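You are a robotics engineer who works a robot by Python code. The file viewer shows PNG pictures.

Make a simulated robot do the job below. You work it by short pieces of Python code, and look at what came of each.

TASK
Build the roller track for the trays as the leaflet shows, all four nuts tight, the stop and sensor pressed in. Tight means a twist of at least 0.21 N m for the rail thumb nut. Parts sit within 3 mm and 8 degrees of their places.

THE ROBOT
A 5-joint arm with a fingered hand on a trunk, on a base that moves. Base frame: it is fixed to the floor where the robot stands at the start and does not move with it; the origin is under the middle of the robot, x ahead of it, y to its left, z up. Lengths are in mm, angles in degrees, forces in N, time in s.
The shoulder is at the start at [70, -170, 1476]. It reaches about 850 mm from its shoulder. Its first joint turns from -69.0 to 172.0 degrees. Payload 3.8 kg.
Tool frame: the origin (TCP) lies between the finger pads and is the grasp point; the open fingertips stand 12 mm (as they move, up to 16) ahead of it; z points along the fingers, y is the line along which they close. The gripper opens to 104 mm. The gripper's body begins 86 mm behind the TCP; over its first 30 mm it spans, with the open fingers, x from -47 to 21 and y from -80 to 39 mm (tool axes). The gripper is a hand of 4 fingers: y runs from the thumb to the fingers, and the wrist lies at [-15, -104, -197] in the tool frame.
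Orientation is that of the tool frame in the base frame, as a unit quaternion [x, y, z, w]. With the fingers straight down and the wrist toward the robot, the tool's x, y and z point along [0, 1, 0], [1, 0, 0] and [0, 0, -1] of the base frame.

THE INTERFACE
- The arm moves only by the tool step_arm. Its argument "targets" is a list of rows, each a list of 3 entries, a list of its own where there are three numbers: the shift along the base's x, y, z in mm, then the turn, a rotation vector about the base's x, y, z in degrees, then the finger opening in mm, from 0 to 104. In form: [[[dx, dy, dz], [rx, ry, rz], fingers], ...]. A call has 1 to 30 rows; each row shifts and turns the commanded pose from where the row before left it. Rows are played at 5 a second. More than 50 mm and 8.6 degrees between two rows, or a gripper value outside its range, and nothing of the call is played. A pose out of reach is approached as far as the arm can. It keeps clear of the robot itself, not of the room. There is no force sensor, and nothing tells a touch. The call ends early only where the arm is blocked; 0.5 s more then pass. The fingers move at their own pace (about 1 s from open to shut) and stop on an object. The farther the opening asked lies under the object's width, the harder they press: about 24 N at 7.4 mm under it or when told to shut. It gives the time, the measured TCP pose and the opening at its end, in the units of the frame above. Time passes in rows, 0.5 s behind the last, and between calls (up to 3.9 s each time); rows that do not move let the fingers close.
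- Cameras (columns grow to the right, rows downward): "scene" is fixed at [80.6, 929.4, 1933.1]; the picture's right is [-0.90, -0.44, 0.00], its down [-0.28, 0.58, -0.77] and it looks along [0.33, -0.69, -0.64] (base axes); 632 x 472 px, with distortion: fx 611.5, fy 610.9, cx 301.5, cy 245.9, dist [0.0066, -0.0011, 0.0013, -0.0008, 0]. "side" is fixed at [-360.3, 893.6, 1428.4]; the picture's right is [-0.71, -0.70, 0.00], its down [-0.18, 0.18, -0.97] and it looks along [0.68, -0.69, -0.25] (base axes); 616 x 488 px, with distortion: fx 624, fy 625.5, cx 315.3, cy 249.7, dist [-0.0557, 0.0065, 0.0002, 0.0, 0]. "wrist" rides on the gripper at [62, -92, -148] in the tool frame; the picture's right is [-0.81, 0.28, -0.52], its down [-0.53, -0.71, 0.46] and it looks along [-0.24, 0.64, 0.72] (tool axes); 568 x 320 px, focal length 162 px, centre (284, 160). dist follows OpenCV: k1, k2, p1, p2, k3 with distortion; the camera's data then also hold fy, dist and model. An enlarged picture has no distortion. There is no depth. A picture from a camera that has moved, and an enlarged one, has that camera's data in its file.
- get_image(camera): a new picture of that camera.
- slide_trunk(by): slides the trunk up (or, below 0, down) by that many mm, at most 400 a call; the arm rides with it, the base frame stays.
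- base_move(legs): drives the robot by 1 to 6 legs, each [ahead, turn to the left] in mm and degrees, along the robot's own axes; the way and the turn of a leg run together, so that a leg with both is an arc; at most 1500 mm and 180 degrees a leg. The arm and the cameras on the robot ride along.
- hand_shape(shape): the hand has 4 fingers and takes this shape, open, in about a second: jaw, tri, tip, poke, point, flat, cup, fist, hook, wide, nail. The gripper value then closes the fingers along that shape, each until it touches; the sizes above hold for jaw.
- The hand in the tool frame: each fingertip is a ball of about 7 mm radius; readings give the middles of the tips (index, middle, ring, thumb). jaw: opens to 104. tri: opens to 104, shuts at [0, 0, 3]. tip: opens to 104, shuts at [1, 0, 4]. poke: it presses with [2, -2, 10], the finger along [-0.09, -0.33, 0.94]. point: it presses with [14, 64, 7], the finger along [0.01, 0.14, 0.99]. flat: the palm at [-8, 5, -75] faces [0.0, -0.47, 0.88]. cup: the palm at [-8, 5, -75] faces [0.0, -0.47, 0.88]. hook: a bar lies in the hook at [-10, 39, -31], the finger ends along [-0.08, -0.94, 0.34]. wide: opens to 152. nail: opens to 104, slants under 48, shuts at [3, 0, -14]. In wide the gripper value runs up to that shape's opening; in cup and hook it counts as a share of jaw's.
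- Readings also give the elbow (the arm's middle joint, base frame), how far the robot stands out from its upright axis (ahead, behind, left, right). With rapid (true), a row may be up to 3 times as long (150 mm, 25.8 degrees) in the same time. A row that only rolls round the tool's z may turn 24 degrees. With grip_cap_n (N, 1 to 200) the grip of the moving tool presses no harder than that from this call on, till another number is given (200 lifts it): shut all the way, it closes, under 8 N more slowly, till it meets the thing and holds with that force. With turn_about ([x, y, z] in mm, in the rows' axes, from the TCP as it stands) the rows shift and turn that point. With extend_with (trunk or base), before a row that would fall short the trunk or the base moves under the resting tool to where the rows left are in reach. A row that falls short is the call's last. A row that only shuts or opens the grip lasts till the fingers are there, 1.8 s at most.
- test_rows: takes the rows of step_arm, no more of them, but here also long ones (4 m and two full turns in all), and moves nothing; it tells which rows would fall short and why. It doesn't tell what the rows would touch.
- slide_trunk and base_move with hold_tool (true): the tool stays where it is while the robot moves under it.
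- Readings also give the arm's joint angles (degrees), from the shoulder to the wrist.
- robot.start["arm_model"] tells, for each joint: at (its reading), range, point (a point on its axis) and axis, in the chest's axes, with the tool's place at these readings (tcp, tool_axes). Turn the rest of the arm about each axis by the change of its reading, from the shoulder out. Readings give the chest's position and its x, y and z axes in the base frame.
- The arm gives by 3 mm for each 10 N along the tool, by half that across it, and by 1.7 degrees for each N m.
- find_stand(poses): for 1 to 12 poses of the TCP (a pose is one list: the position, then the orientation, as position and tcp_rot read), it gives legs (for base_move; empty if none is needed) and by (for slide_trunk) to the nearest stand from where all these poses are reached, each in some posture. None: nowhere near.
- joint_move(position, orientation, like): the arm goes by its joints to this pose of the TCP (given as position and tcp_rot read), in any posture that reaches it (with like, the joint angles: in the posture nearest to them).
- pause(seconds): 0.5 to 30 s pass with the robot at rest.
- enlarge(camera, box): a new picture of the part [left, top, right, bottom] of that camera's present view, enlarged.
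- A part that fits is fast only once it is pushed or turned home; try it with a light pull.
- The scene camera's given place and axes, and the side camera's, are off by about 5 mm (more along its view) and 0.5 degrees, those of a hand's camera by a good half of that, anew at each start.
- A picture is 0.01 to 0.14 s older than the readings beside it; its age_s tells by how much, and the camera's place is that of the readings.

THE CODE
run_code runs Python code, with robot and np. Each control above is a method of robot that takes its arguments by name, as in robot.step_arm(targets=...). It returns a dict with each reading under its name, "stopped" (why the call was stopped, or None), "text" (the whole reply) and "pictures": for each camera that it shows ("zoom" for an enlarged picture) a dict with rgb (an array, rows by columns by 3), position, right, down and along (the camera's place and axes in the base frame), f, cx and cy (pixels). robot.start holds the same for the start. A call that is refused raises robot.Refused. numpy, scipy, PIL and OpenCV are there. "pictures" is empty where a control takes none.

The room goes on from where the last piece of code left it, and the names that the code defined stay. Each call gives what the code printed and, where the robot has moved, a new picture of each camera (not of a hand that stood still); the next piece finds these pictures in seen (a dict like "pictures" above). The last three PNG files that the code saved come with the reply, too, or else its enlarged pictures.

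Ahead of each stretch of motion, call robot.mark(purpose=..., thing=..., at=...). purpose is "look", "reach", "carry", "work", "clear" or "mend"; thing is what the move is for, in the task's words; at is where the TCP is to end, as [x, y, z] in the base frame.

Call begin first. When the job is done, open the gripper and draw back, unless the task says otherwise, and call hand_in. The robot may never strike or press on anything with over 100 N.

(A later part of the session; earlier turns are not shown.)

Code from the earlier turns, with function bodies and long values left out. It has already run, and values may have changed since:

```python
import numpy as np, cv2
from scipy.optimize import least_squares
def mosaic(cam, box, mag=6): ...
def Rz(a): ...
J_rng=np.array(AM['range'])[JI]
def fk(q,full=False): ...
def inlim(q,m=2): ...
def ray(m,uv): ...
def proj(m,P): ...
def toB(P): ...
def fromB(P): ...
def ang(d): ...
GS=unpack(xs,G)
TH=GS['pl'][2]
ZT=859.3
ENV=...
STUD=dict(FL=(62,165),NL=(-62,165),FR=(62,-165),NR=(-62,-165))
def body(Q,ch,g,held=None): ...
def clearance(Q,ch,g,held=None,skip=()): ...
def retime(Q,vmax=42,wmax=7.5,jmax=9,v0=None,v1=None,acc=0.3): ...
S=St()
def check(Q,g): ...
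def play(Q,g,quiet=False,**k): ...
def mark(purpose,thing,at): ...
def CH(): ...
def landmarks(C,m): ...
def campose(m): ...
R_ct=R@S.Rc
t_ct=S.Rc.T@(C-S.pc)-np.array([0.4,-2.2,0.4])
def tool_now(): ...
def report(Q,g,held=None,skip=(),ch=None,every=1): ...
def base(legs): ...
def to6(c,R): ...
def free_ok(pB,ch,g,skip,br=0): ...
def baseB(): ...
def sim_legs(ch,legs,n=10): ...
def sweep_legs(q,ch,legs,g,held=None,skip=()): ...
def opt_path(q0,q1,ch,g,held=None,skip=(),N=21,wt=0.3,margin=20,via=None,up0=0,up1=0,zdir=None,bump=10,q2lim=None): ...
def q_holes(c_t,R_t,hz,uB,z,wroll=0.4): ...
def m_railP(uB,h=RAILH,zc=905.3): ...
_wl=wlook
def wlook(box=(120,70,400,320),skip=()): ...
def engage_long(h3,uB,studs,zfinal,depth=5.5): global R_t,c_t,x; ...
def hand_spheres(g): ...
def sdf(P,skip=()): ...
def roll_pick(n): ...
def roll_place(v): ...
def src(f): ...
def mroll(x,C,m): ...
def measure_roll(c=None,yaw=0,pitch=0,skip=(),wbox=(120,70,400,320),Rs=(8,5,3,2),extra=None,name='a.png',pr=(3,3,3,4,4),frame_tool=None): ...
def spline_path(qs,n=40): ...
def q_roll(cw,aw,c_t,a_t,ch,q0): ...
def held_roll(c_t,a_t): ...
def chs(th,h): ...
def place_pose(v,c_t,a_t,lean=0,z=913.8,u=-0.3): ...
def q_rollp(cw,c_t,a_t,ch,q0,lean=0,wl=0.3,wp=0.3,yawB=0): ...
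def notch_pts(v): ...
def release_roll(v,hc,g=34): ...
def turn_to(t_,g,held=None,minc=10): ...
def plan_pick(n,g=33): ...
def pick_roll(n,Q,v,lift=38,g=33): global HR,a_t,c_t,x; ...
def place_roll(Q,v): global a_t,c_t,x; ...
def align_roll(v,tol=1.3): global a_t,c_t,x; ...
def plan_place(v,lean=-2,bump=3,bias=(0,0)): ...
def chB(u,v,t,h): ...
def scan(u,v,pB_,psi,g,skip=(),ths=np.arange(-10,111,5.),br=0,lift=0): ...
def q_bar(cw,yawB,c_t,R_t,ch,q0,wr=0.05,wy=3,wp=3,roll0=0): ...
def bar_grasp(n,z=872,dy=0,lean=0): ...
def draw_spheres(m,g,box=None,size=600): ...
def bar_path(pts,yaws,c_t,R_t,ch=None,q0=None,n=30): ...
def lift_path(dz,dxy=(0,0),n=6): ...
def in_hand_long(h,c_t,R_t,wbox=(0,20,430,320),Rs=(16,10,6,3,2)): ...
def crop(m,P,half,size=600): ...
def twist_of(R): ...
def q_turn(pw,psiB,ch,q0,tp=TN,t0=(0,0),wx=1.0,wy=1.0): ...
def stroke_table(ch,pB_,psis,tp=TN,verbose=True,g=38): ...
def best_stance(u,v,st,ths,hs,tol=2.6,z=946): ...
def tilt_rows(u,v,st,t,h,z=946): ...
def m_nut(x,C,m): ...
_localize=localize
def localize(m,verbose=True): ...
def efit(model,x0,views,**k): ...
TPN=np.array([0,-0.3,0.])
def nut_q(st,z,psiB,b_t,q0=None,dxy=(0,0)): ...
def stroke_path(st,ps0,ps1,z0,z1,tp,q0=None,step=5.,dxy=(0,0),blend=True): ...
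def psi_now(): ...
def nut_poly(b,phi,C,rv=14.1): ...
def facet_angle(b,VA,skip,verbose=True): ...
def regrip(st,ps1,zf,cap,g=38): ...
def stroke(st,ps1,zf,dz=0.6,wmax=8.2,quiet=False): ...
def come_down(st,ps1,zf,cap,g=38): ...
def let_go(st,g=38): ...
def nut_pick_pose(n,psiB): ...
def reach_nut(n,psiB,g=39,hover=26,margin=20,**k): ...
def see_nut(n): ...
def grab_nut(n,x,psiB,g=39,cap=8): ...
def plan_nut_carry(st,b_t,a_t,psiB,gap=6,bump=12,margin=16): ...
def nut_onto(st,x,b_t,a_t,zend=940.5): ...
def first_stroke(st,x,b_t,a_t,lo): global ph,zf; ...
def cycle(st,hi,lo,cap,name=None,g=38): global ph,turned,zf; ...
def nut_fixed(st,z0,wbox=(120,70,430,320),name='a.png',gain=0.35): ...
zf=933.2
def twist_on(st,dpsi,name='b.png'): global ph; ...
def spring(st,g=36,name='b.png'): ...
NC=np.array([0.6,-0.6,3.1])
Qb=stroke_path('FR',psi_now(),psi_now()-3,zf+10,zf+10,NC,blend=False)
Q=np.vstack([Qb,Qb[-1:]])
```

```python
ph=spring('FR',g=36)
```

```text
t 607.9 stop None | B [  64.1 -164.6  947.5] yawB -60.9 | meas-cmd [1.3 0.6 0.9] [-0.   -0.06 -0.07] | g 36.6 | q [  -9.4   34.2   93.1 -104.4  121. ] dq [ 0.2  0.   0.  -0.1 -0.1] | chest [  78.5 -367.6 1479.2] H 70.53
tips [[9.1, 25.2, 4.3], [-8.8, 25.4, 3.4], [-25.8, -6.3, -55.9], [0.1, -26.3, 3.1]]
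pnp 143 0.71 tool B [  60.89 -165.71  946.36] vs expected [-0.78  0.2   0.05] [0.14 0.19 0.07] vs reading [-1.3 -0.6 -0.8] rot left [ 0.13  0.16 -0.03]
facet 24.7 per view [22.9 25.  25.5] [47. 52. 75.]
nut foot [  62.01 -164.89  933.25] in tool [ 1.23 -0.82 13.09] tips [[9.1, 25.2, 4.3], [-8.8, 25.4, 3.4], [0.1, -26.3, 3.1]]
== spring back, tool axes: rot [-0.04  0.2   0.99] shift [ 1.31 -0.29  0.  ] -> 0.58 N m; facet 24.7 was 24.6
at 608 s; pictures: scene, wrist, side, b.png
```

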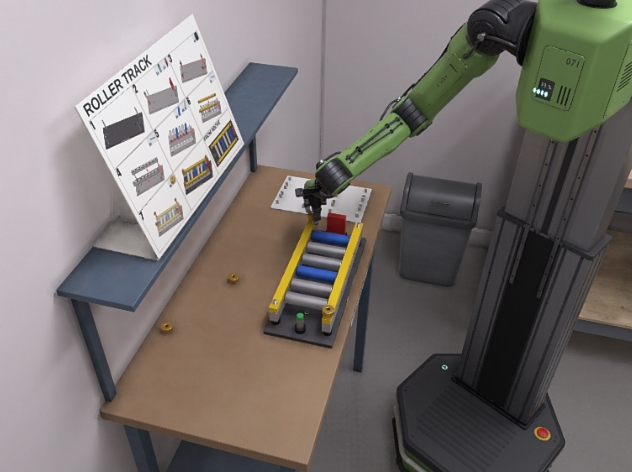

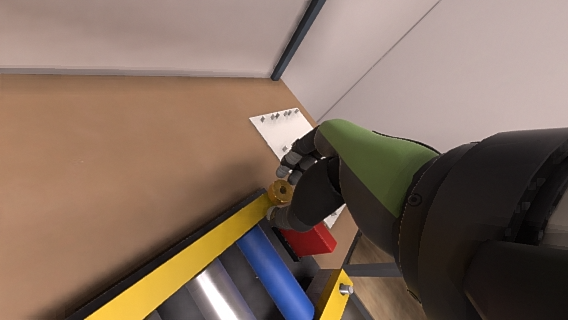

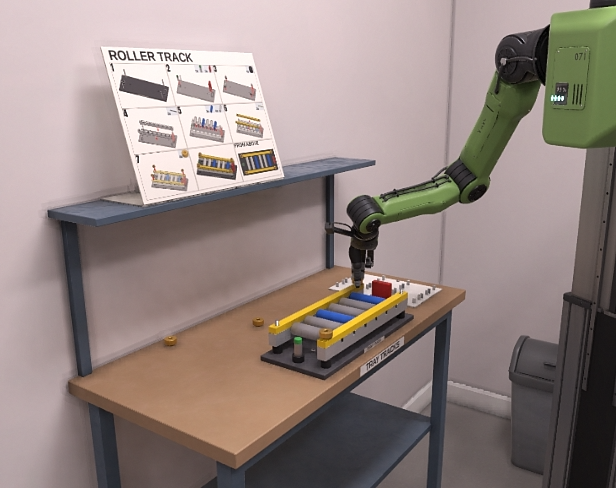

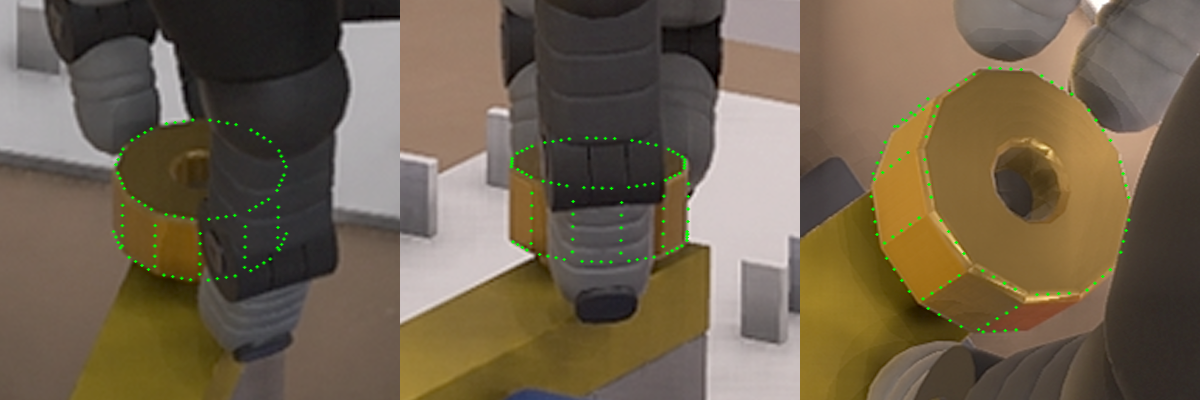

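```python
ENV['nutFR']=(np.array([62.,-165,941.1]),np.array([0,0,8]),0,14)
print(GS['N2'],GS['N3'],toB(np.array([*GS['N2'],0])),TPN)
for (u,v) in ((-460,165),(-478,180)):
    print('base',u,v)
    for st in ('FL','NR'):
        d=np.array(STUD[st])-[u,v]; t=round(ang(d)+59.5); print(st,np.linalg.norm(d).round(),end=' '); tilt_rows(u,v,STUD[st],t,1480)
    for n,P in (('N2',[300.6,249.2,ZT+13.5]),('N3',[211.8,48.7,ZT+13.5])):
        for t in (19,40,59,70):
            for h in (1480,1420,1360,1300,1240):
                o=free_ok(P,chB(u,v,t,h),39,(n,'bench'))
                if o: print('  ',n,'th',t,'h',h,[(round(a),q.round().tolist(),round(m),c) for a,q,m,c in o])
```

```text
[784.08601514 192.87128681] [731.09105898 -19.94317945] [300.61069937 249.18754129   0.        ] [ 0.  -0.3  0. ]
base -460 165
FL 522.0 th60 h1480 psi -66.. -3.5/+1.1 -1.9/+0.5 -0.8/+0.1 -0.0/+0.0 +0.4/-0.0 +0.7/-0.0 +0.9/-0.0 +1.0/-0.1 +1.2/-0.1 +1.4/-0.1 +1.4/-0.1 +1.1/+0.0 -0.1/-0.0 -2.1/-0.9 -4.7/-3.8 -6.4/-9.0
NR 517.0 th20 h1480 psi -106.. -3.0/+1.0 -1.4/+0.3 -0.3/+0.0 +0.5/-0.1 +1.0/-0.1 +1.2/-0.1 +1.3/-0.1 +1.3/-0.1 +1.4/-0.1 +1.5/-0.1 +1.4/-0.1 +1.0/+0.0 -0.2/-0.0 -2.2/-0.9 -4.8/-3.7 -6.6/-8.9
   N2 th 19 h 1300 [(16, [54.0, 1.0, 31.0, -48.0, 2.0], 11, 8.0)]
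   N2 th 19 h 1240 [(16, [52.0, 1.0, 46.0, -62.0, 2.0], 24, 7.9)]
   N2 th 40 h 1360 [(1, [35.0, 21.0, 49.0, -53.0, 31.0], 29, 8.9)]
   N2 th 40 h 1300 [(-2, [35.0, 23.0, 61.0, -66.0, 34.0], 41, 8.7)]
   N2 th 40 h 1240 [(-5, [37.0, 24.0, 70.0, -77.0, 35.0], 38, 7.6)]
   N2 th 59 h 1420 [(-20, [24.0, 36.0, 40.0, -52.0, 67.0], 20, 8.8)]
   N2 th 59 h 1360 [(-32, [23.0, 39.0, 53.0, -72.0, 77.0], 33, 9.4)]
   N2 th 59 h 1300 [(-44, [27.0, 41.0, 59.0, -88.0, 83.0], 27, 13.2)]
   N2 th 59 h 1240 [(-50, [30.0, 43.0, 64.0, -99.0, 85.0], 16, 14.5)]
   N2 th 70 h 1300 [(-83, [41.0, 48.0, 23.0, -92.0, 112.0], 3, -22.0)]
   N3 th 19 h 1480 [(-5, [27.0, 13.0, 40.0, -33.0, 21.0], 20, 72.8)]
   N3 th 19 h 1420 [(-8, [22.0, 14.0, 61.0, -50.0, 25.0], 37, 72.3)]
   N3 th 19 h 1360 [(-11, [21.0, 16.0, 75.0, -63.0, 28.0], 39, 72.1)]
   N3 th 19 h 1300 [(-11, [22.0, 18.0, 85.0, -74.0, 28.0], 41, 36.2)]
   N3 th 19 h 1240 [(-14, [26.0, 19.0, 92.0, -86.0, 29.0], 29, -5.1)]
   N3 th 40 h 1480 [(-20, [7.0, 31.0, 57.0, -45.0, 61.0], 37, 72.6)]
   N3 th 40 h 1420 [(-32, [5.0, 34.0, 71.0, -65.0, 72.0], 50, 74.7)]
   N3 th 40 h 1360 [(-47, [8.0, 36.0, 80.0, -85.0, 83.0], 30, 80.4)]
   N3 th 40 h 1300 [(-62, [14.0, 38.0, 83.0, -102.0, 91.0], 13, 48.6)]
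   N3 th 59 h 1360 [(52, [-54.0, 77.0, 66.0, 20.0, 82.0], 12, 52.5)]
   N3 th 59 h 1300 [(85, [-62.0, 87.0, 55.0, 51.0, 64.0], 4, 18.9)]
   N3 th 70 h 1420 [(-2, [-56.0, 65.0, 73.0, -23.0, 125.0], 10, 74.4), (46, [-48.0, 60.0, 50.0, 24.0, 79.0], 18, 60.8)]
   N3 th 70 h 1360 [(73, [-55.0, 68.0, 44.0, 48.0, 66.0], 11, 38.0)]
base -478 180
FL 540.0 th58 h1480 psi -68.. -3.9/+1.1 -2.5/+0.5 -1.5/+0.2 -0.9/+0.1 -0.6/+0.0 -0.4/+0.0 -0.4/+0.0 -0.4/+0.0 -0.2/+0.0 -0.1/+0.0 -0.2/+0.0 -0.7/-0.0 -2.0/-0.5 -4.2/-2.1 -6.5/-5.7 X
NR 540.0 th20 h1480 psi -106.. -3.9/+1.1 -2.6/+0.5 -1.6/+0.2 -1.0/+0.1 -0.6/+0.0 -0.5/+0.0 -0.4/+0.0 -0.4/+0.0 -0.2/+0.0 -0.1/+0.0 -0.1/+0.0 -0.6/-0.0 -1.9/-0.4 -4.1/-2.0 -6.4/-5.7 X
   N2 th 19 h 1240 [(13, [56.0, 2.0, 39.0, -58.0, 4.0], 19, 8.3)]
   N2 th 40 h 1360 [(-2, [39.0, 22.0, 41.0, -50.0, 32.0], 21, 9.9)]
   N2 th 40 h 1300 [(-5, [37.0, 24.0, 56.0, -64.0, 35.0], 36, 9.0)]
   N2 th 40 h 1240 [(-8, [39.0, 25.0, 64.0, -75.0, 36.0], 40, 9.1)]
   N2 th 59 h 1420 [(-20, [28.0, 37.0, 30.0, -46.0, 64.0], 10, 8.0)]
   N2 th 59 h 1360 [(-35, [27.0, 40.0, 45.0, -69.0, 76.0], 25, 11.4)]
   N2 th 59 h 1300 [(-44, [29.0, 42.0, 54.0, -84.0, 82.0], 31, 12.3)]
   N2 th 59 h 1240 [(-53, [34.0, 44.0, 57.0, -96.0, 85.0], 19, 17.2)]
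   N2 th 70 h 1240 [(-86, [45.0, 53.0, 26.0, -99.0, 109.0], 6, -27.0)]
   N3 th 19 h 1480 [(-8, [34.0, 14.0, 29.0, -28.0, 22.0], 9, 72.4)]
   N3 th 19 h 1420 [(-11, [26.0, 15.0, 55.0, -48.0, 27.0], 35, 72.1)]
   N3 th 19 h 1360 [(-11, [24.0, 17.0, 70.0, -61.0, 27.0], 40, 72.7)]
   N3 th 19 h 1300 [(-14, [25.0, 19.0, 80.0, -73.0, 30.0], 42, 44.4)]
   N3 th 19 h 1240 [(-17, [28.0, 20.0, 87.0, -84.0, 31.0], 31, 3.7)]
   N3 th 40 h 1480 [(-23, [11.0, 32.0, 49.0, -43.0, 61.0], 29, 73.1)]
   N3 th 40 h 1420 [(-35, [9.0, 35.0, 65.0, -64.0, 73.0], 45, 75.9)]
   N3 th 40 h 1360 [(-50, [12.0, 37.0, 74.0, -83.0, 83.0], 32, 82.2)]
   N3 th 40 h 1300 [(-65, [17.0, 39.0, 77.0, -100.0, 91.0], 15, 58.2)]
   N3 th 59 h 1360 [(1, [-62.0, 84.0, 81.0, -23.0, 134.0], 4, 75.3), (43, [-52.0, 75.0, 64.0, 16.0, 88.0], 14, 64.2)]
   N3 th 59 h 1300 [(76, [-56.0, 83.0, 52.0, 49.0, 69.0], 10, 38.9)]
   N3 th 70 h 1420 [(1, [-54.0, 64.0, 66.0, -15.0, 121.0], 12, 74.6), (37, [-46.0, 60.0, 47.0, 21.0, 85.0], 20, 66.7)]
   N3 th 70 h 1360 [(64, [-52.0, 67.0, 40.0, 46.0, 71.0], 14, 49.0)]
   N3 th 70 h 1300 [(85, [-58.0, 73.0, 35.0, 65.0, 61.0], 8, 35.8)]
at 608 s; pictures: none, as the robot has not moved
```

```python
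print(ENV['wall'],ENV['shelf'],ENV['leaflet'],ENV['bench'])
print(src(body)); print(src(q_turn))
def near(q,ch,g,names,held=None):
    P,rr=body(q[None],ch,g,held); out=[]
    for nme in names:
        d,i,nm=sdf(P,tuple(k for k in ENV if k!=nme)); d=d-rr; j=d[0].argmin(); out.append((nme,round(float(d[0,j]),1),int(j)))
    return out
c2=np.array([*GS['N2'],ZT+13.5])
for t in (55,59,63):
    for h in (1360,1320,1280):
        ch=chB(-472,176,t,h); q=np.array([27,41,59,-88,83.])
        for ps in (-30,-40,-50,-60,-70):
            q,r=q_turn(c2,ps,ch,q,tp=TPN)
            if inlim(q,3) and np.abs(r[:4]).max()<.3 and abs(r[4])<5: print(t,h,ps,q.round(),r[4:].round(1),near(q,ch,39,('wall','shelf','bench')))
```

```text
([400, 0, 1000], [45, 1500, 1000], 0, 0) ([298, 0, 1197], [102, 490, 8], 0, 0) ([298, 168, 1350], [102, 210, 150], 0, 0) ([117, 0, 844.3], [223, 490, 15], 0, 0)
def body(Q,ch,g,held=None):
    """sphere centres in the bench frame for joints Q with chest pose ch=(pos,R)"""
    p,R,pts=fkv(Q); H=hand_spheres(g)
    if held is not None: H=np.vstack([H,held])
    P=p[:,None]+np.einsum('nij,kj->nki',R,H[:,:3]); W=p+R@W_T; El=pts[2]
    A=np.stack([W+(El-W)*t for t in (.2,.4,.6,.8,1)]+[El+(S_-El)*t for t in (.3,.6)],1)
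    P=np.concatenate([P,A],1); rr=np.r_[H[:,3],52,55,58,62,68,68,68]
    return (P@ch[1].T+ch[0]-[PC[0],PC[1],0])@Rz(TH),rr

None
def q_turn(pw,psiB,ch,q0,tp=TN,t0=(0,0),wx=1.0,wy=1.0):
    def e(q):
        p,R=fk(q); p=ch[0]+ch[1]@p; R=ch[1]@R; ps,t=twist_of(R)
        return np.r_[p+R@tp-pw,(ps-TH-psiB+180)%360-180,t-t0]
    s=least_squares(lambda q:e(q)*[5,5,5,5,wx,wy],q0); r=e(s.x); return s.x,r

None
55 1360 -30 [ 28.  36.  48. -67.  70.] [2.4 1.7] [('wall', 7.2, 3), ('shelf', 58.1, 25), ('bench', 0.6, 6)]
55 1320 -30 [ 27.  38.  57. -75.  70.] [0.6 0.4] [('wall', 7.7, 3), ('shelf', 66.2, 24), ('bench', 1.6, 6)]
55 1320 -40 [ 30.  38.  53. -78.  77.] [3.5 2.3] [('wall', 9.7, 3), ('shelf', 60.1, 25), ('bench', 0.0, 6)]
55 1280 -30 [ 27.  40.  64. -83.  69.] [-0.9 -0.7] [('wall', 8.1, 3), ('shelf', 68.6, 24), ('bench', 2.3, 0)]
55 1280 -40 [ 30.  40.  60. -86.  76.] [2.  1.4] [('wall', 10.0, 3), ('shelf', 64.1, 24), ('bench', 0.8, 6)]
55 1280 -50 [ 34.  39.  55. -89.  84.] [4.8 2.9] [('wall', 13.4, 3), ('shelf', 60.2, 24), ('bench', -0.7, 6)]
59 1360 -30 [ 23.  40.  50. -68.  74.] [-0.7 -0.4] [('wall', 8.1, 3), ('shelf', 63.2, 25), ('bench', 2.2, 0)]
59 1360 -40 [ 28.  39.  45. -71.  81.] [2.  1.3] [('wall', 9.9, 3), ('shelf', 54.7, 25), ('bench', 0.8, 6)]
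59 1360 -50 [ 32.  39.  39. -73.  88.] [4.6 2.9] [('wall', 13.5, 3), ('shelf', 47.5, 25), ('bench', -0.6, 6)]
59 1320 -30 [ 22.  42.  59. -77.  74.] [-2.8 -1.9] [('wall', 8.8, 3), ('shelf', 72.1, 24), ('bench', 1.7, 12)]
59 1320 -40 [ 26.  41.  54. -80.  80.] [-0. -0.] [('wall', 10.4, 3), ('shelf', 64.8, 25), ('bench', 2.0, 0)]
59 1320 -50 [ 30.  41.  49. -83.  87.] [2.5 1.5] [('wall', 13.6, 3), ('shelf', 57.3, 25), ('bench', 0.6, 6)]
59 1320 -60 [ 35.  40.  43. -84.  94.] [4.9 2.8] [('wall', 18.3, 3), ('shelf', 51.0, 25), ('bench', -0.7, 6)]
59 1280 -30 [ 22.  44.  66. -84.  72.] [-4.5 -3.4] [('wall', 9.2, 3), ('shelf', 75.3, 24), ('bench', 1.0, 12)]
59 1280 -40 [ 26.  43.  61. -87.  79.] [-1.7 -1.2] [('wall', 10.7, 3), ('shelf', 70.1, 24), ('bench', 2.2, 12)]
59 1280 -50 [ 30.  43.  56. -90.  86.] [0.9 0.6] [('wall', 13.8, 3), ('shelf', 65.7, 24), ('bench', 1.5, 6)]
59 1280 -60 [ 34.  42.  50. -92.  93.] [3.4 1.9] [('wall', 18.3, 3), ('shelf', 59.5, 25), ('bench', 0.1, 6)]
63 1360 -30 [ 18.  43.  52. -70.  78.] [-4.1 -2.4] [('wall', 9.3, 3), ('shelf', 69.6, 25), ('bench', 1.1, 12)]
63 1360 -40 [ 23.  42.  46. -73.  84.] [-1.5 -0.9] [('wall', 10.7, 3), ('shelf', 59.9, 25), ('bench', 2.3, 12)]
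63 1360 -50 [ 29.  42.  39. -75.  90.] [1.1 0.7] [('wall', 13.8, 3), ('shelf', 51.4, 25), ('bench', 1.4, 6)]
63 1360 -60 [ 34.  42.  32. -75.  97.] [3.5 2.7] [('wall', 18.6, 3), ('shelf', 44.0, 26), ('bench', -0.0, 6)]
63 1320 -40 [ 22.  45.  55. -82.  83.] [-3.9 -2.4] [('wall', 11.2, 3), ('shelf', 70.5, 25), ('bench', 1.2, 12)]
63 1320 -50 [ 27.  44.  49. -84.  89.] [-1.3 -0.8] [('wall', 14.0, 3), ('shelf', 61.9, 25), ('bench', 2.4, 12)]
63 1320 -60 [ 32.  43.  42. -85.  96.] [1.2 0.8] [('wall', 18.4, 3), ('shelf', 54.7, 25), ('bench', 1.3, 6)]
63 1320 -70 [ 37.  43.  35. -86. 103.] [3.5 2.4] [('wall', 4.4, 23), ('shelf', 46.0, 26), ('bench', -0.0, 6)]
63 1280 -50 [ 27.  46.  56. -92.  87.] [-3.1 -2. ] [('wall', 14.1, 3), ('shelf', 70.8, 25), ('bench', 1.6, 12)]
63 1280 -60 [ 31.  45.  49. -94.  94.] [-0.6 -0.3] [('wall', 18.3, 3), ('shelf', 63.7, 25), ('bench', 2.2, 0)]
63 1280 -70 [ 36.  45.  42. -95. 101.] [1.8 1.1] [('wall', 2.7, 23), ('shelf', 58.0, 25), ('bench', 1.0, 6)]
at 608 s; pictures: none, as the robot has not moved
```

```python
b,th=baseB(); print(b,th)
tgt=np.array([-472.,176.]); thf=60.5
def endof(legs):
    c=sim_legs(CH(),legs,n=20)[-1]; return np.r_[toB(c[0])[:2],ang(c[1][:,0])-TH]
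def mk(x): return [[50,x[0]],[x[1],0],[50,x[2]]]
s=least_squares(lambda x:endof(mk(x))-np.r_[tgt,thf],[28,260,-28]); legs=[[round(float(a),1),round(float(t),1)] for a,t in mk(s.x)]; print(legs,endof(legs))
Ql=lift_path(32,n=3)
ch2=chB(*tgt,thf,CH()[0][2]-180)
qh,r=q_turn(c2+[0,0,26],-47,ch2,np.array([27,42,55,-85,85.]),tp=TPN); print('hover',qh.round(),r.round(1))
qm,r=q_turn(fromB([70,180,1000]),-55,ch2,np.array([0,42,95,-100,105.]),tp=TPN,wx=.2,wy=.2); print('mid',qm.round(),r.round(1))
Q1=retime(opt_path2(S.q,qm,CH(),38,wt=0.4,up0=30,margin=20,bump=0)); report(Q1,38,every=2); print(clearance(Q1[2:],CH(),38),check(Q1,38))
sweep_legs(qm,CH(),legs,38); print(clearance(qm[None],ch2,38))
Q2=retime(opt_path2(qm,qh,ch2,39,wt=0.4,up1=25,margin=20,bump=0)); report(Q2,39,ch=ch2,every=2)
```

```text
[-492.76797954 -182.16432279] 60.616034032298856
[[50.0, 30.2], [262.4, 0.0], [50.0, -30.3]] [-472.07536129  175.9880526    60.51603403]
hover [ 28.  44.  59. -91.  84.] [ 0.   0.  -0.  -0.  -1.6 -1. ]
mid [  -5.   51.  127. -146.  108.] [ -0.    0.   -0.   -0.  -18.8  -1.8]
   [  61. -166.  946.] yaw -61 tilt 3 q [ -10.   34.   93. -104.  121.] clear 2 barF 12
   [  62. -165.  953.] yaw -55 tilt 3 q [ -13.   36.   97. -101.  119.] clear 4 nutFR 12
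   [  66. -161.  968.] yaw -41 tilt 4 q [-19.  40. 104. -94. 113.] clear 12 nutFR 12
   [  71. -152.  987.] yaw -26 tilt 6 q [-25.  45. 110. -86. 107.] clear 28 nutFR 12
   [  77. -138. 1006.] yaw -12 tilt 7 q [-30.  51. 113. -77. 103.] clear 47 nutFR 12
   [  85. -119. 1026.] yaw 3 tilt 9 q [-34.  58. 115. -68.  98.] clear 70 nutFR 12
   [  97.  -93. 1053.] yaw 18 tilt 11 q [-36.  66. 117. -59.  94.] clear 90 shelf 20
   [ 121.  -62. 1105.] yaw 24 tilt 17 q [-34.  74. 119. -61.  93.] clear 53 shelf 10
   [ 123.  -75. 1129.] yaw 9 tilt 19 q [-28.  69. 124. -78.  96.] clear 41 shelf 9
   [ 115.  -97. 1142.] yaw -6 tilt 20 q [-23.  64. 126. -94.  99.] clear 47 shelf 3
   [ 101. -121. 1152.] yaw -21 tilt 19 q [ -18.   59.  128. -110.  102.] clear 57 shelf 1
   [  82. -147. 1163.] yaw -36 tilt 18 q [ -12.   55.  129. -126.  105.] clear 76 shelf 1
   [  61. -169. 1174.] yaw -49 tilt 18 q [  -7.   52.  128. -140.  107.] clear 99 shelf 1
   [  49. -177. 1180.] yaw -55 tilt 19 q [  -5.   51.  127. -146.  108.] clear 113 shelf 1
(4.2, 'nutFR', 0, 12) would fall short: row 21, 22, 23, 24, 25, 26 (row 21: joint 4 at its end (1 is at the shoulder); short by 8.0 mm and 3.0 degrees; no clear posture reaches the last pose from here; with extend_with the robot looks for a place from which the rows are in reach)
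sweep (91.9, 'shelf', 0, 1, 29) ends [-472.  176. 1479.] 60.5 tcp [[39.0, -13.0], [-14.0, 143.0], [-16.0, 274.0], [-18.0, 405.0], [41.0, 298.0], [70.0, 180.0]]
(46.0, 'FL', 0, 12)
   [  70.  180. 1000.] yaw -55 tilt 19 q [  -5.   51.  127. -146.  108.] clear 46 FL 12
   [ 85. 189. 996.] yaw -49 tilt 19 q [  -7.   52.  127. -139.  107.] clear 48 FL 12
   [116. 215. 988.] yaw -36 tilt 19 q [ -11.   56.  127. -125.  104.] clear 62 barF 12
   [148. 243. 983.] yaw -22 tilt 21 q [ -14.   60.  124. -108.  100.] clear 89 barF 12
   [178. 271. 978.] yaw -7 tilt 23 q [-18.  65. 120. -91.  96.] clear 99 bench 12
   [208. 295. 974.] yaw 8 tilt 24 q [-20.  69. 114. -73.  91.] clear 93 bench 12
   [254. 297. 954.] yaw 14 tilt 24 q [-16.  66. 102. -59.  83.] clear 62 wall 7
   [278. 276. 937.] yaw -2 tilt 22 q [ -6.  58.  95. -67.  81.] clear 38 wall 1
   [291. 260. 925.] yaw -16 tilt 17 q [  3.  53.  87. -77.  81.] clear 23 wall 1
   [299. 251. 914.] yaw -30 tilt 11 q [ 13.  49.  77. -85.  82.] clear 14 wall 1
   [301. 249. 903.] yaw -42 tilt 4 q [ 23.  46.  65. -90.  83.] clear 12 wall 3
   [301. 249. 899.] yaw -47 tilt 2 q [ 28.  44.  59. -91.  84.] clear 13 wall 3
at 608 s; pictures: scene, wrist, side
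```

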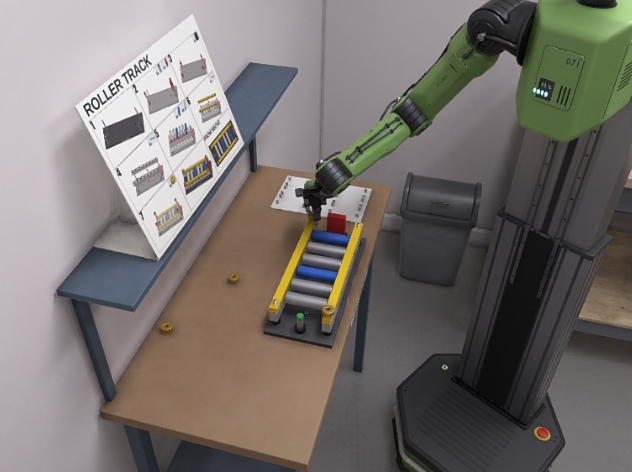

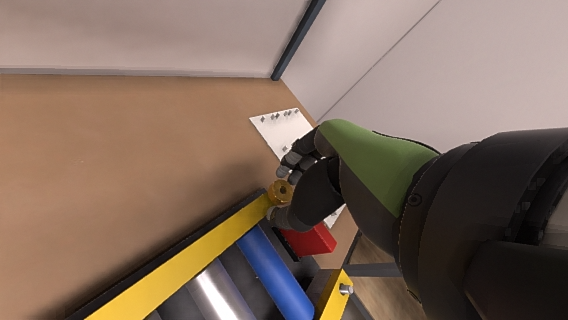

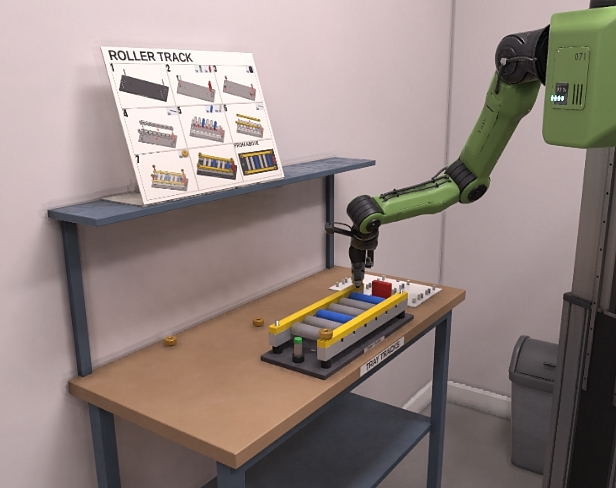

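```python
print(J_rng)
for h in (1480,1420,1380,1340): tilt_rows(-472,176,STUD['FL'],60,h)
H0=CH()[0][2]
for dh in (130,150):
    ch2=chB(*tgt,thf,H0-dh); ch1=chB(*tgt,thf,H0)
    qh,r=q_turn(c2+[0,0,24],-45,ch2,np.array([27,42,55,-85,85.]),tp=TPN); qg,r2=q_turn(c2,-45,ch2,qh,tp=TPN); print('dh',dh,'hover',qh.round(),r[4:].round(1),'grasp',r2[4:].round(1),near(qg,ch2,39,('wall','shelf')))
    for u in (100,130,150):
        for z in (930,960):
            for ps in (-45,-55):
                qm,r=q_turn(fromB([u,205,z]),ps,ch2,np.array([0,42,95,-100,105.]),tp=TPN)
                if not inlim(qm,3): continue
                cs=min(clearance(qm[None],c_,39) for c_ in sim_legs(CH(),legs)+[ch1,CH()])
                print('  ',u,z,ps,qm.round(),r[4:].round(),'drive',cs[:2],'low',clearance(qm[None],ch2,39)[:2])
```

```text
[[ -66.  170.]
 [ -23.  147.]
 [   2.  144.]
 [-115.  115.]
 [-172.  172.]]
th60 h1480 psi -66.. -4.9/+1.5 -3.5/+0.8 -2.3/+0.4 -1.5/+0.2 -1.0/+0.1 -0.5/+0.0 -0.1/+0.0 +0.3/-0.0 +0.9/-0.1 +1.5/-0.2 +1.8/-0.2 +1.7/+0.0 +0.7/+0.1 -1.5/-0.7 -4.1/-3.7 -5.7/-8.9
th60 h1420 psi -66.. X X -7.2/+0.9 -6.7/+0.6 -6.2/+0.6 -5.6/+0.8 -4.1/+1.3 -1.2/+1.0 +1.1/-3.2 +2.5/-8.3 +4.5/-12.8 X X X X X
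th60 h1380 psi -66.. X X X -10.4/+0.4 -10.2/+0.5 -9.6/+1.5 -7.5/+2.6 X X X X X X X X X
th60 h1340 psi -66.. X X X X -14.6/-0.4 -14.7/+0.4 -14.7/-2.4 -14.0/-10.3 X X X X X X X X
dh 130 hover [ 27.  42.  51. -81.  85.] [0.1 0.1] grasp [1.4 0.9] [('wall', 11.8, 3), ('shelf', 55.5, 25)]
   150 930 -45 [  -6.   46.  102. -111.  104.] [-11.  -2.] drive (44.2, 'shelf') low (55.3, 'bench')
dh 150 hover [ 27.  43.  55. -85.  84.] [-0.8 -0.5] grasp [0.3 0.2] [('wall', 11.9, 3), ('shelf', 60.6, 25)]
at 608 s; pictures: none, as the robot has not moved
```

```python
from scipy.optimize import minimize
dh=140; ch2=chB(*tgt,thf,H0-dh); ch1=chB(*tgt,thf,H0)
qh,r=q_turn(c2+[0,0,24],-44,ch2,np.array([27,42,55,-85,85.]),tp=TPN)
CS=sim_legs(CH(),legs,n=3)+[CH(),ch2,chB(*tgt,thf,H0-dh/2)]
def cl(q): 
    out=[]
    for c_ in CS:
        P,rr=body(q[None],c_,39); d,i,nm=sdf(P,()); out.append((d-rr).min())
    return np.array(out)
wq=np.array([1,1,1,.6,.5])
f=lambda q:np.linalg.norm((q-S.q)*wq)+np.linalg.norm((q-qh)*wq)
s=minimize(f,np.array([-6,46,100,-105,104.]),method='SLSQP',bounds=[(a+5,b-5) for a,b in J_rng],constraints=[{'type':'ineq','fun':lambda q:cl(q)-38}],options={'eps':0.05,'maxiter':60})
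qm=s.x; print(qm.round(1),cl(qm).round(),s.fun,np.linalg.norm((qh-S.q)*wq))
Ql=lift_path(22,n=2); print(Ql.round())
Q1=retime(spline_path([S.q,Ql[-1],qm])); report(Q1,38,every=1); print(clearance(Q1[2:],CH(),38),check(Q1,38))
Q2=retime(opt_path2(qm,qh,ch2,39,wt=0.1,up1=10,margin=20,bump=0)); report(Q2,39,ch=ch2,every=2)
```

```text
[   6.7   37.3   94.9 -100.7  109.2] [ 74.  98. 156. 171. 172. 186. 111.  67.  38.  54.  38.  52.] 67.12706293931602 58.79965831495388
[[ -10.   34.   93. -104.  121.]
 [ -10.   35.   95. -106.  121.]
 [ -10.   36.   97. -108.  121.]]
   [  61. -166.  946.] yaw -61 tilt 3 q [ -10.   34.   93. -104.  121.] clear 2 barF 12
   [  61. -166.  956.] yaw -61 tilt 4 q [ -10.   35.   95. -106.  121.] clear 5 nutFR 12
   [  61. -164.  978.] yaw -60 tilt 5 q [ -10.   36.   99. -110.  121.] clear 19 nutFR 12
   [  70. -150. 1006.] yaw -59 tilt 6 q [  -9.   38.  103. -113.  120.] clear 48 nutFR 6
   [  90. -120. 1024.] yaw -56 tilt 6 q [  -5.   38.  102. -112.  117.] clear 69 nutFR 6
   [ 113.  -89. 1034.] yaw -53 tilt 8 q [  -0.   38.  100. -108.  114.] clear 82 shelf 23
   [ 132.  -63. 1043.] yaw -51 tilt 11 q [   3.   38.   97. -104.  111.] clear 69 shelf 23
   [ 145.  -46. 1049.] yaw -49 tilt 13 q [   6.   37.   96. -102.  110.] clear 59 shelf 20
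   [ 150.  -38. 1052.] yaw -48 tilt 14 q [   7.   37.   95. -101.  109.] clear 54 shelf 20
(19.2, 'nutFR', 0, 12) every row is in reach
   [171. 319. 912.] yaw -48 tilt 14 q [   7.   37.   95. -101.  109.] clear 38 bench 6
   [197. 305. 912.] yaw -47 tilt 11 q [  9.  39.  89. -99. 105.] clear 39 bench 6
   [255. 274. 913.] yaw -46 tilt 6 q [ 16.  42.  74. -93.  95.] clear 30 N2 0
   [295. 252. 908.] yaw -45 tilt 3 q [ 23.  43.  60. -86.  87.] clear 19 wall 3
   [301. 249. 897.] yaw -44 tilt 1 q [ 26.  43.  53. -83.  84.] clear 12 wall 3
at 608 s; pictures: scene, wrist, side
```

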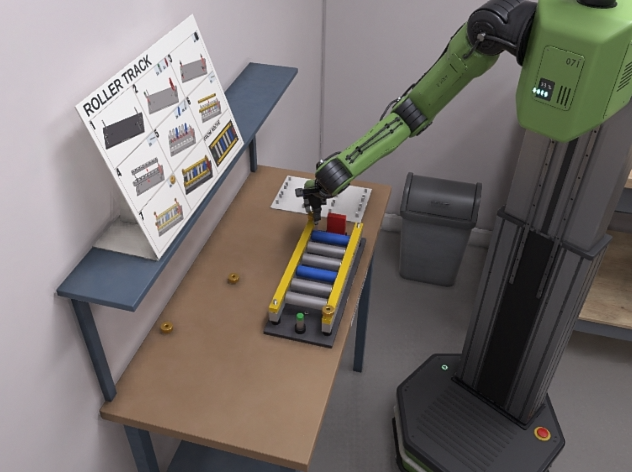

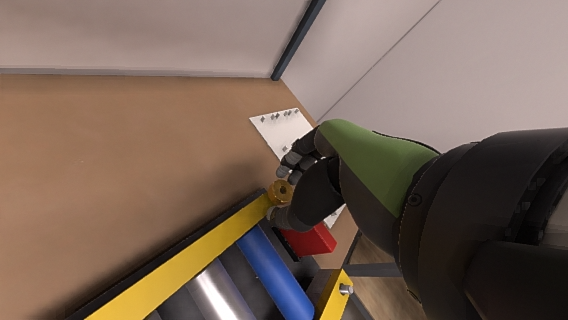

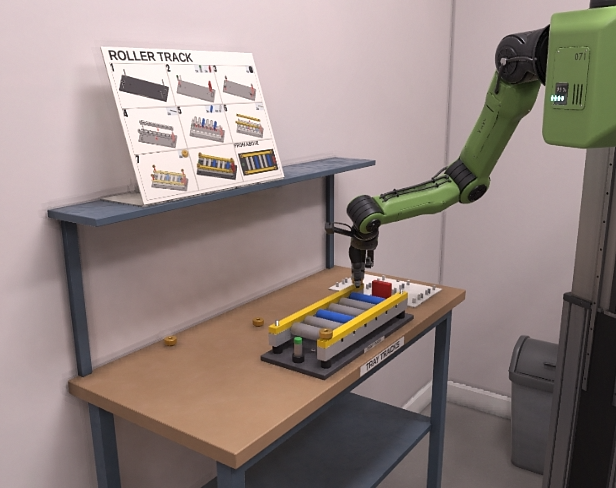

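```python
assert clearance(Q1[2:],CH(),38)[0]>10
mark('clear','rail thumb nut',CH()[0]+CH()[1]@fk(qm)[0])
play(Q1,38)
c,che=sweep_legs(S.q,CH(),legs,38); assert c>28
mark('reach','rail thumb nut',c2)
base(legs)
print(baseB()); print(clearance(S.q[None],CH(),38))
```

```text
t 610.0 stop None | B [ 152.9  -37.5 1053.5] yawB -48.1 | meas-cmd [0.8 0.  1.6] [-0.5   0.53 -0.11] | g 38.0 | q [   7.4   37.2   94.5 -101.3  108.6] dq [ 0.7 -0.1 -0.4 -0.6 -0.6] | chest [  78.5 -367.7 1479.2] H 70.53
sweep (37.5, 'shelf', 0, 20, 29) ends [-472.  176. 1479.] 60.5 tcp [[100.0, 148.0], [3.0, 314.0], [1.0, 445.0], [-1.0, 576.0], [102.0, 459.0], [171.0, 319.0]]
t 615.0 stop None | B [ 179.3  306.6 1052.6] yawB -49.4 | meas-cmd [ 0.1 -0.8  0.3] [-0.45  0.26 -0.14] | g 38.0 | q [   7.3   37.2   94.5 -101.2  108.7] dq [ 0.6 -0.1 -0.4 -0.5 -0.5] | chest [  40.6  -10.  1479.6] H 69.29
(array([-468.54861879,  176.66415182]), np.float64(59.372667367242))
(29.9, 'shelf', 0, 23)
at 615 s; pictures: scene, wrist, side
```

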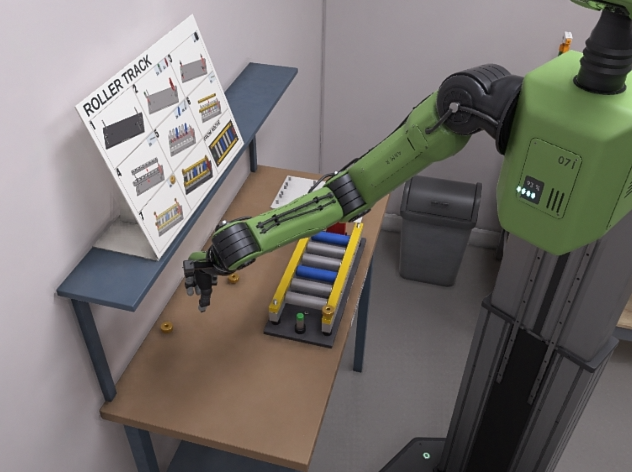

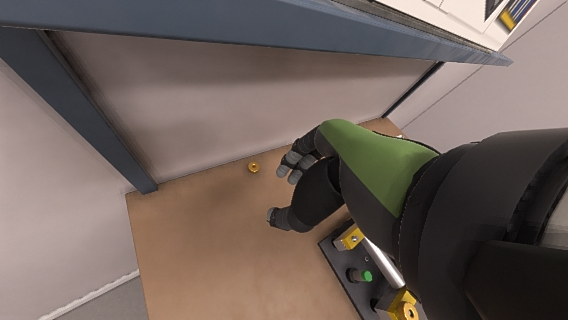

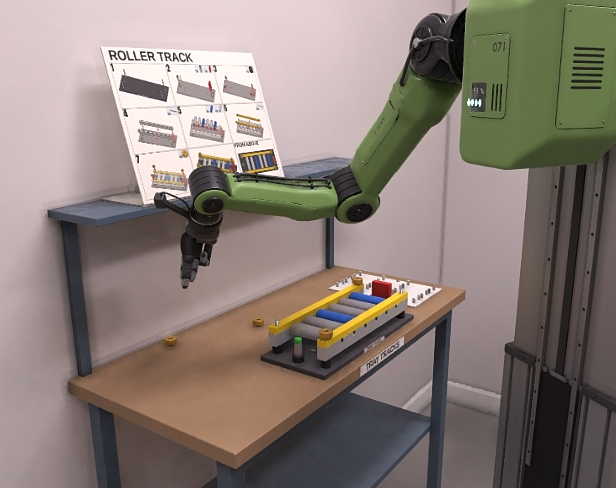

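```python
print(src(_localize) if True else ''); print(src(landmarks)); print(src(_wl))
p,R=tool_now()
mw=mosaic('wrist',[100,0,460,320]); print({k:(v.shape if hasattr(v,'shape') else v) for k,v in mw.items()})
```

```text
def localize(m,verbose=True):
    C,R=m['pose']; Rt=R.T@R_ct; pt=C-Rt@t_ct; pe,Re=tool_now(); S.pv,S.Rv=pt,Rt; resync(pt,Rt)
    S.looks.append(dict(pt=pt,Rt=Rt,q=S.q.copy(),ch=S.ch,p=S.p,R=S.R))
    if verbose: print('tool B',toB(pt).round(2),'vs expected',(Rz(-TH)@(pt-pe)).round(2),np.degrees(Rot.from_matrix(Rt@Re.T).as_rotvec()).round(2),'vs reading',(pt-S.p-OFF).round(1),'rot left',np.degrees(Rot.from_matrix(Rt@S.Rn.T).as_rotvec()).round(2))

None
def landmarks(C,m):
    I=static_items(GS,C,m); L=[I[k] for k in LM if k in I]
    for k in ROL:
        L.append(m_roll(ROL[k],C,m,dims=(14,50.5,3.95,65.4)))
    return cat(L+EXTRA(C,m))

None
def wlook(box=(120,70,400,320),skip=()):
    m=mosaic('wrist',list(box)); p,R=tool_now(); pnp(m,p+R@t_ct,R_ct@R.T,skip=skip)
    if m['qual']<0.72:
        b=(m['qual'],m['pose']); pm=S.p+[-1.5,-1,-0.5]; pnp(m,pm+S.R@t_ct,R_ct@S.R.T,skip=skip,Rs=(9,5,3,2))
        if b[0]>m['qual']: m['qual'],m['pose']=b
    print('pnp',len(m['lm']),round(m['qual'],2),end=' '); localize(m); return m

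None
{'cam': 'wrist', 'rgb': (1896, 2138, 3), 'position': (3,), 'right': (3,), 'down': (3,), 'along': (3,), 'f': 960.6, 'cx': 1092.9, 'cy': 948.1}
at 615 s; pictures: 5077_zoom.png, 5078_zoom.png, 5079_zoom.png
```

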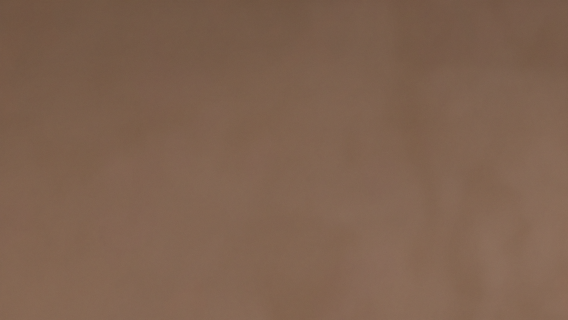

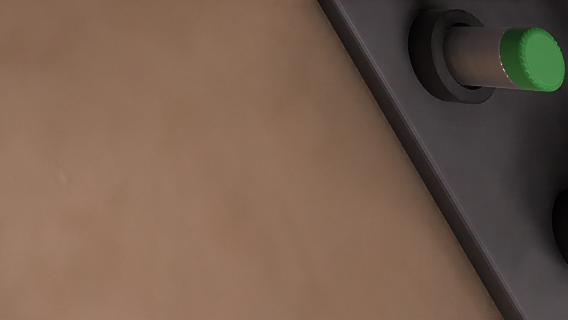

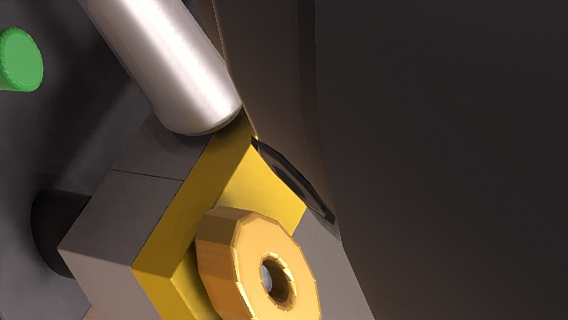

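```python
import cv2
from PIL import Image
def draw_lines(m,lines,name,scale=0.6,pose=None):
    im=m['rgb'].copy()
    for (A,B),col in lines:
        P=np.array([fromB(np.array(A)+(np.array(B)-A)*t) for t in np.linspace(0,1,60)])
        if pose is None: uv=proj(m,P)
        else:
            C,Rc=pose; X=(P-C)@Rc.T; X=X[X[:,2]>5]; uv=X[:,:2]/X[:,2:]*m['f']+[m['cx'],m['cy']]
        for u,v in uv:
            if abs(u)<1e4 and abs(v)<1e4: cv2.circle(im,(int(u),int(v)),3,col,-1)
    Image.fromarray(cv2.resize(im,None,fx=scale,fy=scale,interpolation=cv2.INTER_AREA)).save(name)
p,R=tool_now(); pose=(p+R@t_ct,R_ct@R.T)
LN=[(([340,0,ZT],[340,490,ZT]),(0,255,0)),(([196,0,1190],[196,490,1190]),(255,0,0)),(([355,0,1190],[355,490,1190]),(0,0,255)),(([300.6,249.2,ZT],[300.6,249.2,ZT+16]),(255,0,255)),(([62,165,933],[62,165,944.7]),(255,0,255)),(([0,175,900],[0,175,921]),(255,0,255)),(([0,490,ZT],[340,490,ZT]),(0,255,0))]
draw_lines(mw,LN,'a.png',pose=pose)
```

```text
at 615 s; pictures: a.png
```

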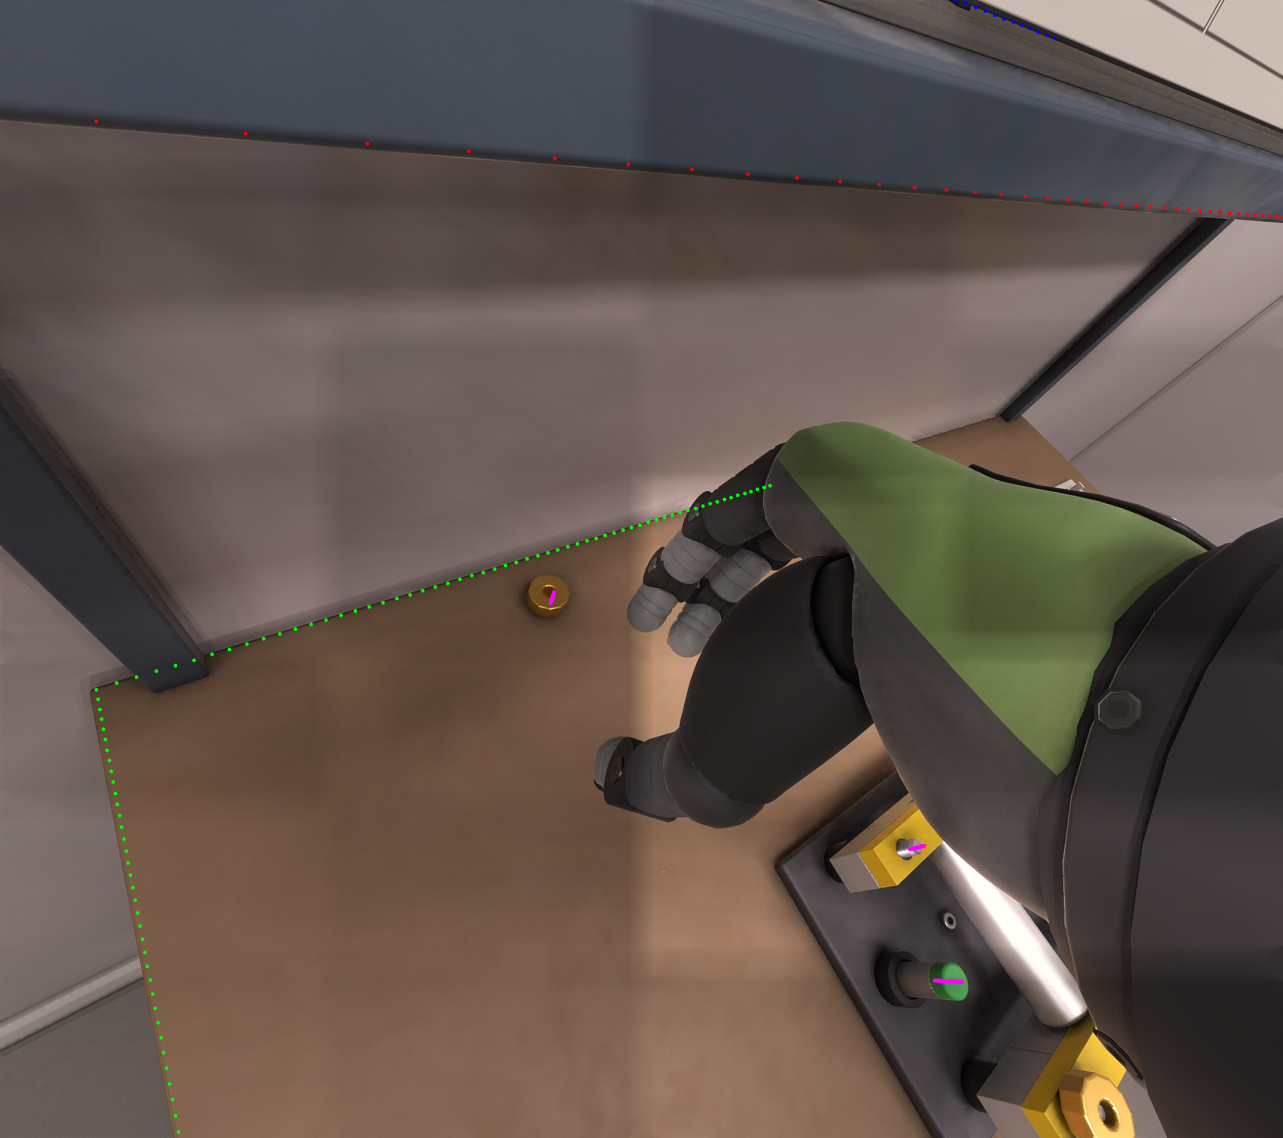

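```python
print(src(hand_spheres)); print(hand_spheres(39).round(0)[:13])
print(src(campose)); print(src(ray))
ms=mosaic('scene',[290,0,360,160]); md=mosaic('side',[420,0,490,270])
def line_pts(m,guess,rows,w=25):
    g=cv2.GaussianBlur(m['rgb'].astype(np.float32).mean(2),(0,0),2); out=[]
    for y in rows:
        x0=int(np.interp(y,[guess[0][1],guess[1][1]],[guess[0][0],guess[1][0]])); s_=g[y-3:y+4,x0-w:x0+w].mean(0); s_=s_-np.polyval(np.polyfit(np.arange(2*w),s_,1),np.arange(2*w)); out.append((x0-w+s_.argmin(),y,s_.min()))
    return np.array(out)
Image.fromarray(np.hstack([cv2.resize(ms['rgb'],None,fx=800/ms['rgb'].shape[0],fy=800/ms['rgb'].shape[0]),cv2.resize(md['rgb'],None,fx=800/md['rgb'].shape[0],fy=800/md['rgb'].shape[0])])).save('b.png'); print(ms['rgb'].shape,md['rgb'].shape)
```

```text
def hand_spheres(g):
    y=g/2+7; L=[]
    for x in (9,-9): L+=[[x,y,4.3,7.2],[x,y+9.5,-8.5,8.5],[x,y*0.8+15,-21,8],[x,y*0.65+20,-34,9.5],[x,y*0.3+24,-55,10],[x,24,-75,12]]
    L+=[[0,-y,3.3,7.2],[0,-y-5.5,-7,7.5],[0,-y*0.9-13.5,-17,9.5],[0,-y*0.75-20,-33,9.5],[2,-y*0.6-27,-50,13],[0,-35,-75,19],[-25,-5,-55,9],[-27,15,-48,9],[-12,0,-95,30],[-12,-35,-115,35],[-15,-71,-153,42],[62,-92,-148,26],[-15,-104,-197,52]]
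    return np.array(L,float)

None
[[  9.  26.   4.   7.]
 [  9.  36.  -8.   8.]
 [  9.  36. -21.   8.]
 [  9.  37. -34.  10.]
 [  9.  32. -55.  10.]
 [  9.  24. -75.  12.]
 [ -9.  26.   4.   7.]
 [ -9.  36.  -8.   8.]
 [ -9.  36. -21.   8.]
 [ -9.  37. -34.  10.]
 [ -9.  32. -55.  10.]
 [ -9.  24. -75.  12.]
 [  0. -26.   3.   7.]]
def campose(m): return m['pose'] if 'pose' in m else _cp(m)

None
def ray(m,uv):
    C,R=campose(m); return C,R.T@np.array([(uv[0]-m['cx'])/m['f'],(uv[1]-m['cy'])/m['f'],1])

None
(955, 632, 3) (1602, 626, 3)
at 615 s; pictures: b.png
```

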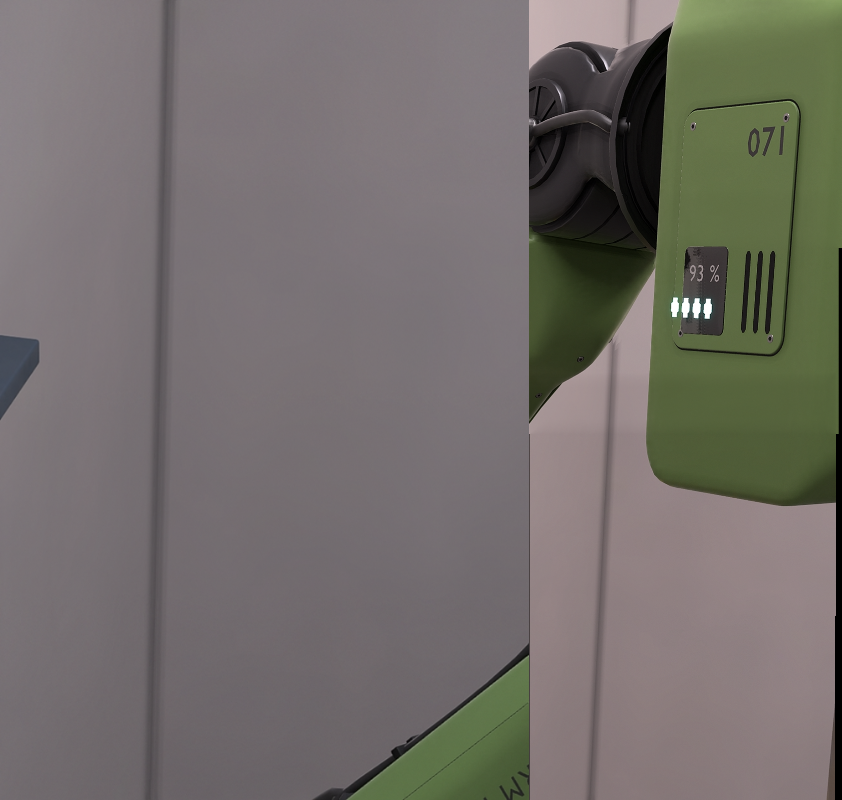

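```python
k1=955/800; k2=1602/800
Ps=line_pts(ms,[(170*k1,20*k1),(151*k1,780*k1)],range(40,900,120),w=20)
Pd=line_pts(md,[((613-529)*k2,380*k2),((592-529)*k2,780*k2)],range(760,1560,120),w=16)
mw['pose']=pose
Pw=line_pts(mw,[(1283/0.6-30,317/0.6),(1090/0.6,447/0.6)],range(540,740,30),w=24)
rows=[]
for m,P in ((ms,Ps),(md,Pd),(mw,Pw)):
    A=[]
    for x,y,s_ in P:
        C,d=ray(m,(x,y)); db=Rz(-TH)@d; A.append(ang(db))
    print(toB(C).round(),np.round(A,2)); rows.append((toB(C)[:2],np.radians(np.median(A))))
def inter(rs):
    A=np.array([[-np.sin(a),np.cos(a)] for c,a in rs]); b=np.array([[-np.sin(a),np.cos(a)]@c for c,a in rs]); return np.linalg.lstsq(A,b,rcond=None)[0].round(1)
print(inter(rows),inter(rows[:2]),inter(rows[1:]),inter(rows[::2]))
# skirting in the hand camera
for uv in ((0,1048),(140,978),(0,1023),(135,958)):
    C,d=ray(mw,(uv[0]/0.6,uv[1]/0.6)); print([toB(C+d*(z-C[2])/d[2]).round() for z in (0,80,100)])
```

```text
[-266. 1096. 1928.] [-76.12 -76.11 -76.11 -76.1  -76.12 -76.11 -76.11 -76.12]
[-702. 1131. 1428.] [-67.3  -67.3  -67.3  -67.31 -67.31 -67.3  -67.3 ]
[ 142.  388. 1215.] [-83.27 -83.26 -83.24 -83.24 -83.23 -83.2  -83.18]
[  351.  -1389.2] [  343.6 -1368.8] [  352.4 -1389.7] [  355.7 -1417.6]
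[array([339., 894.,   0.]), array([326., 860.,  80.]), array([322., 852., 100.])]
[array([337., 746.,   0.]), array([324., 723.,  80.]), array([321., 717., 100.])]
[array([368., 891.,   0.]), array([354., 858.,  80.]), array([350., 850., 100.])]
[array([366., 748.,   0.]), array([351., 724.,  80.]), array([348., 718., 100.])]
at 615 s; pictures: none, as the robot has not moved
```

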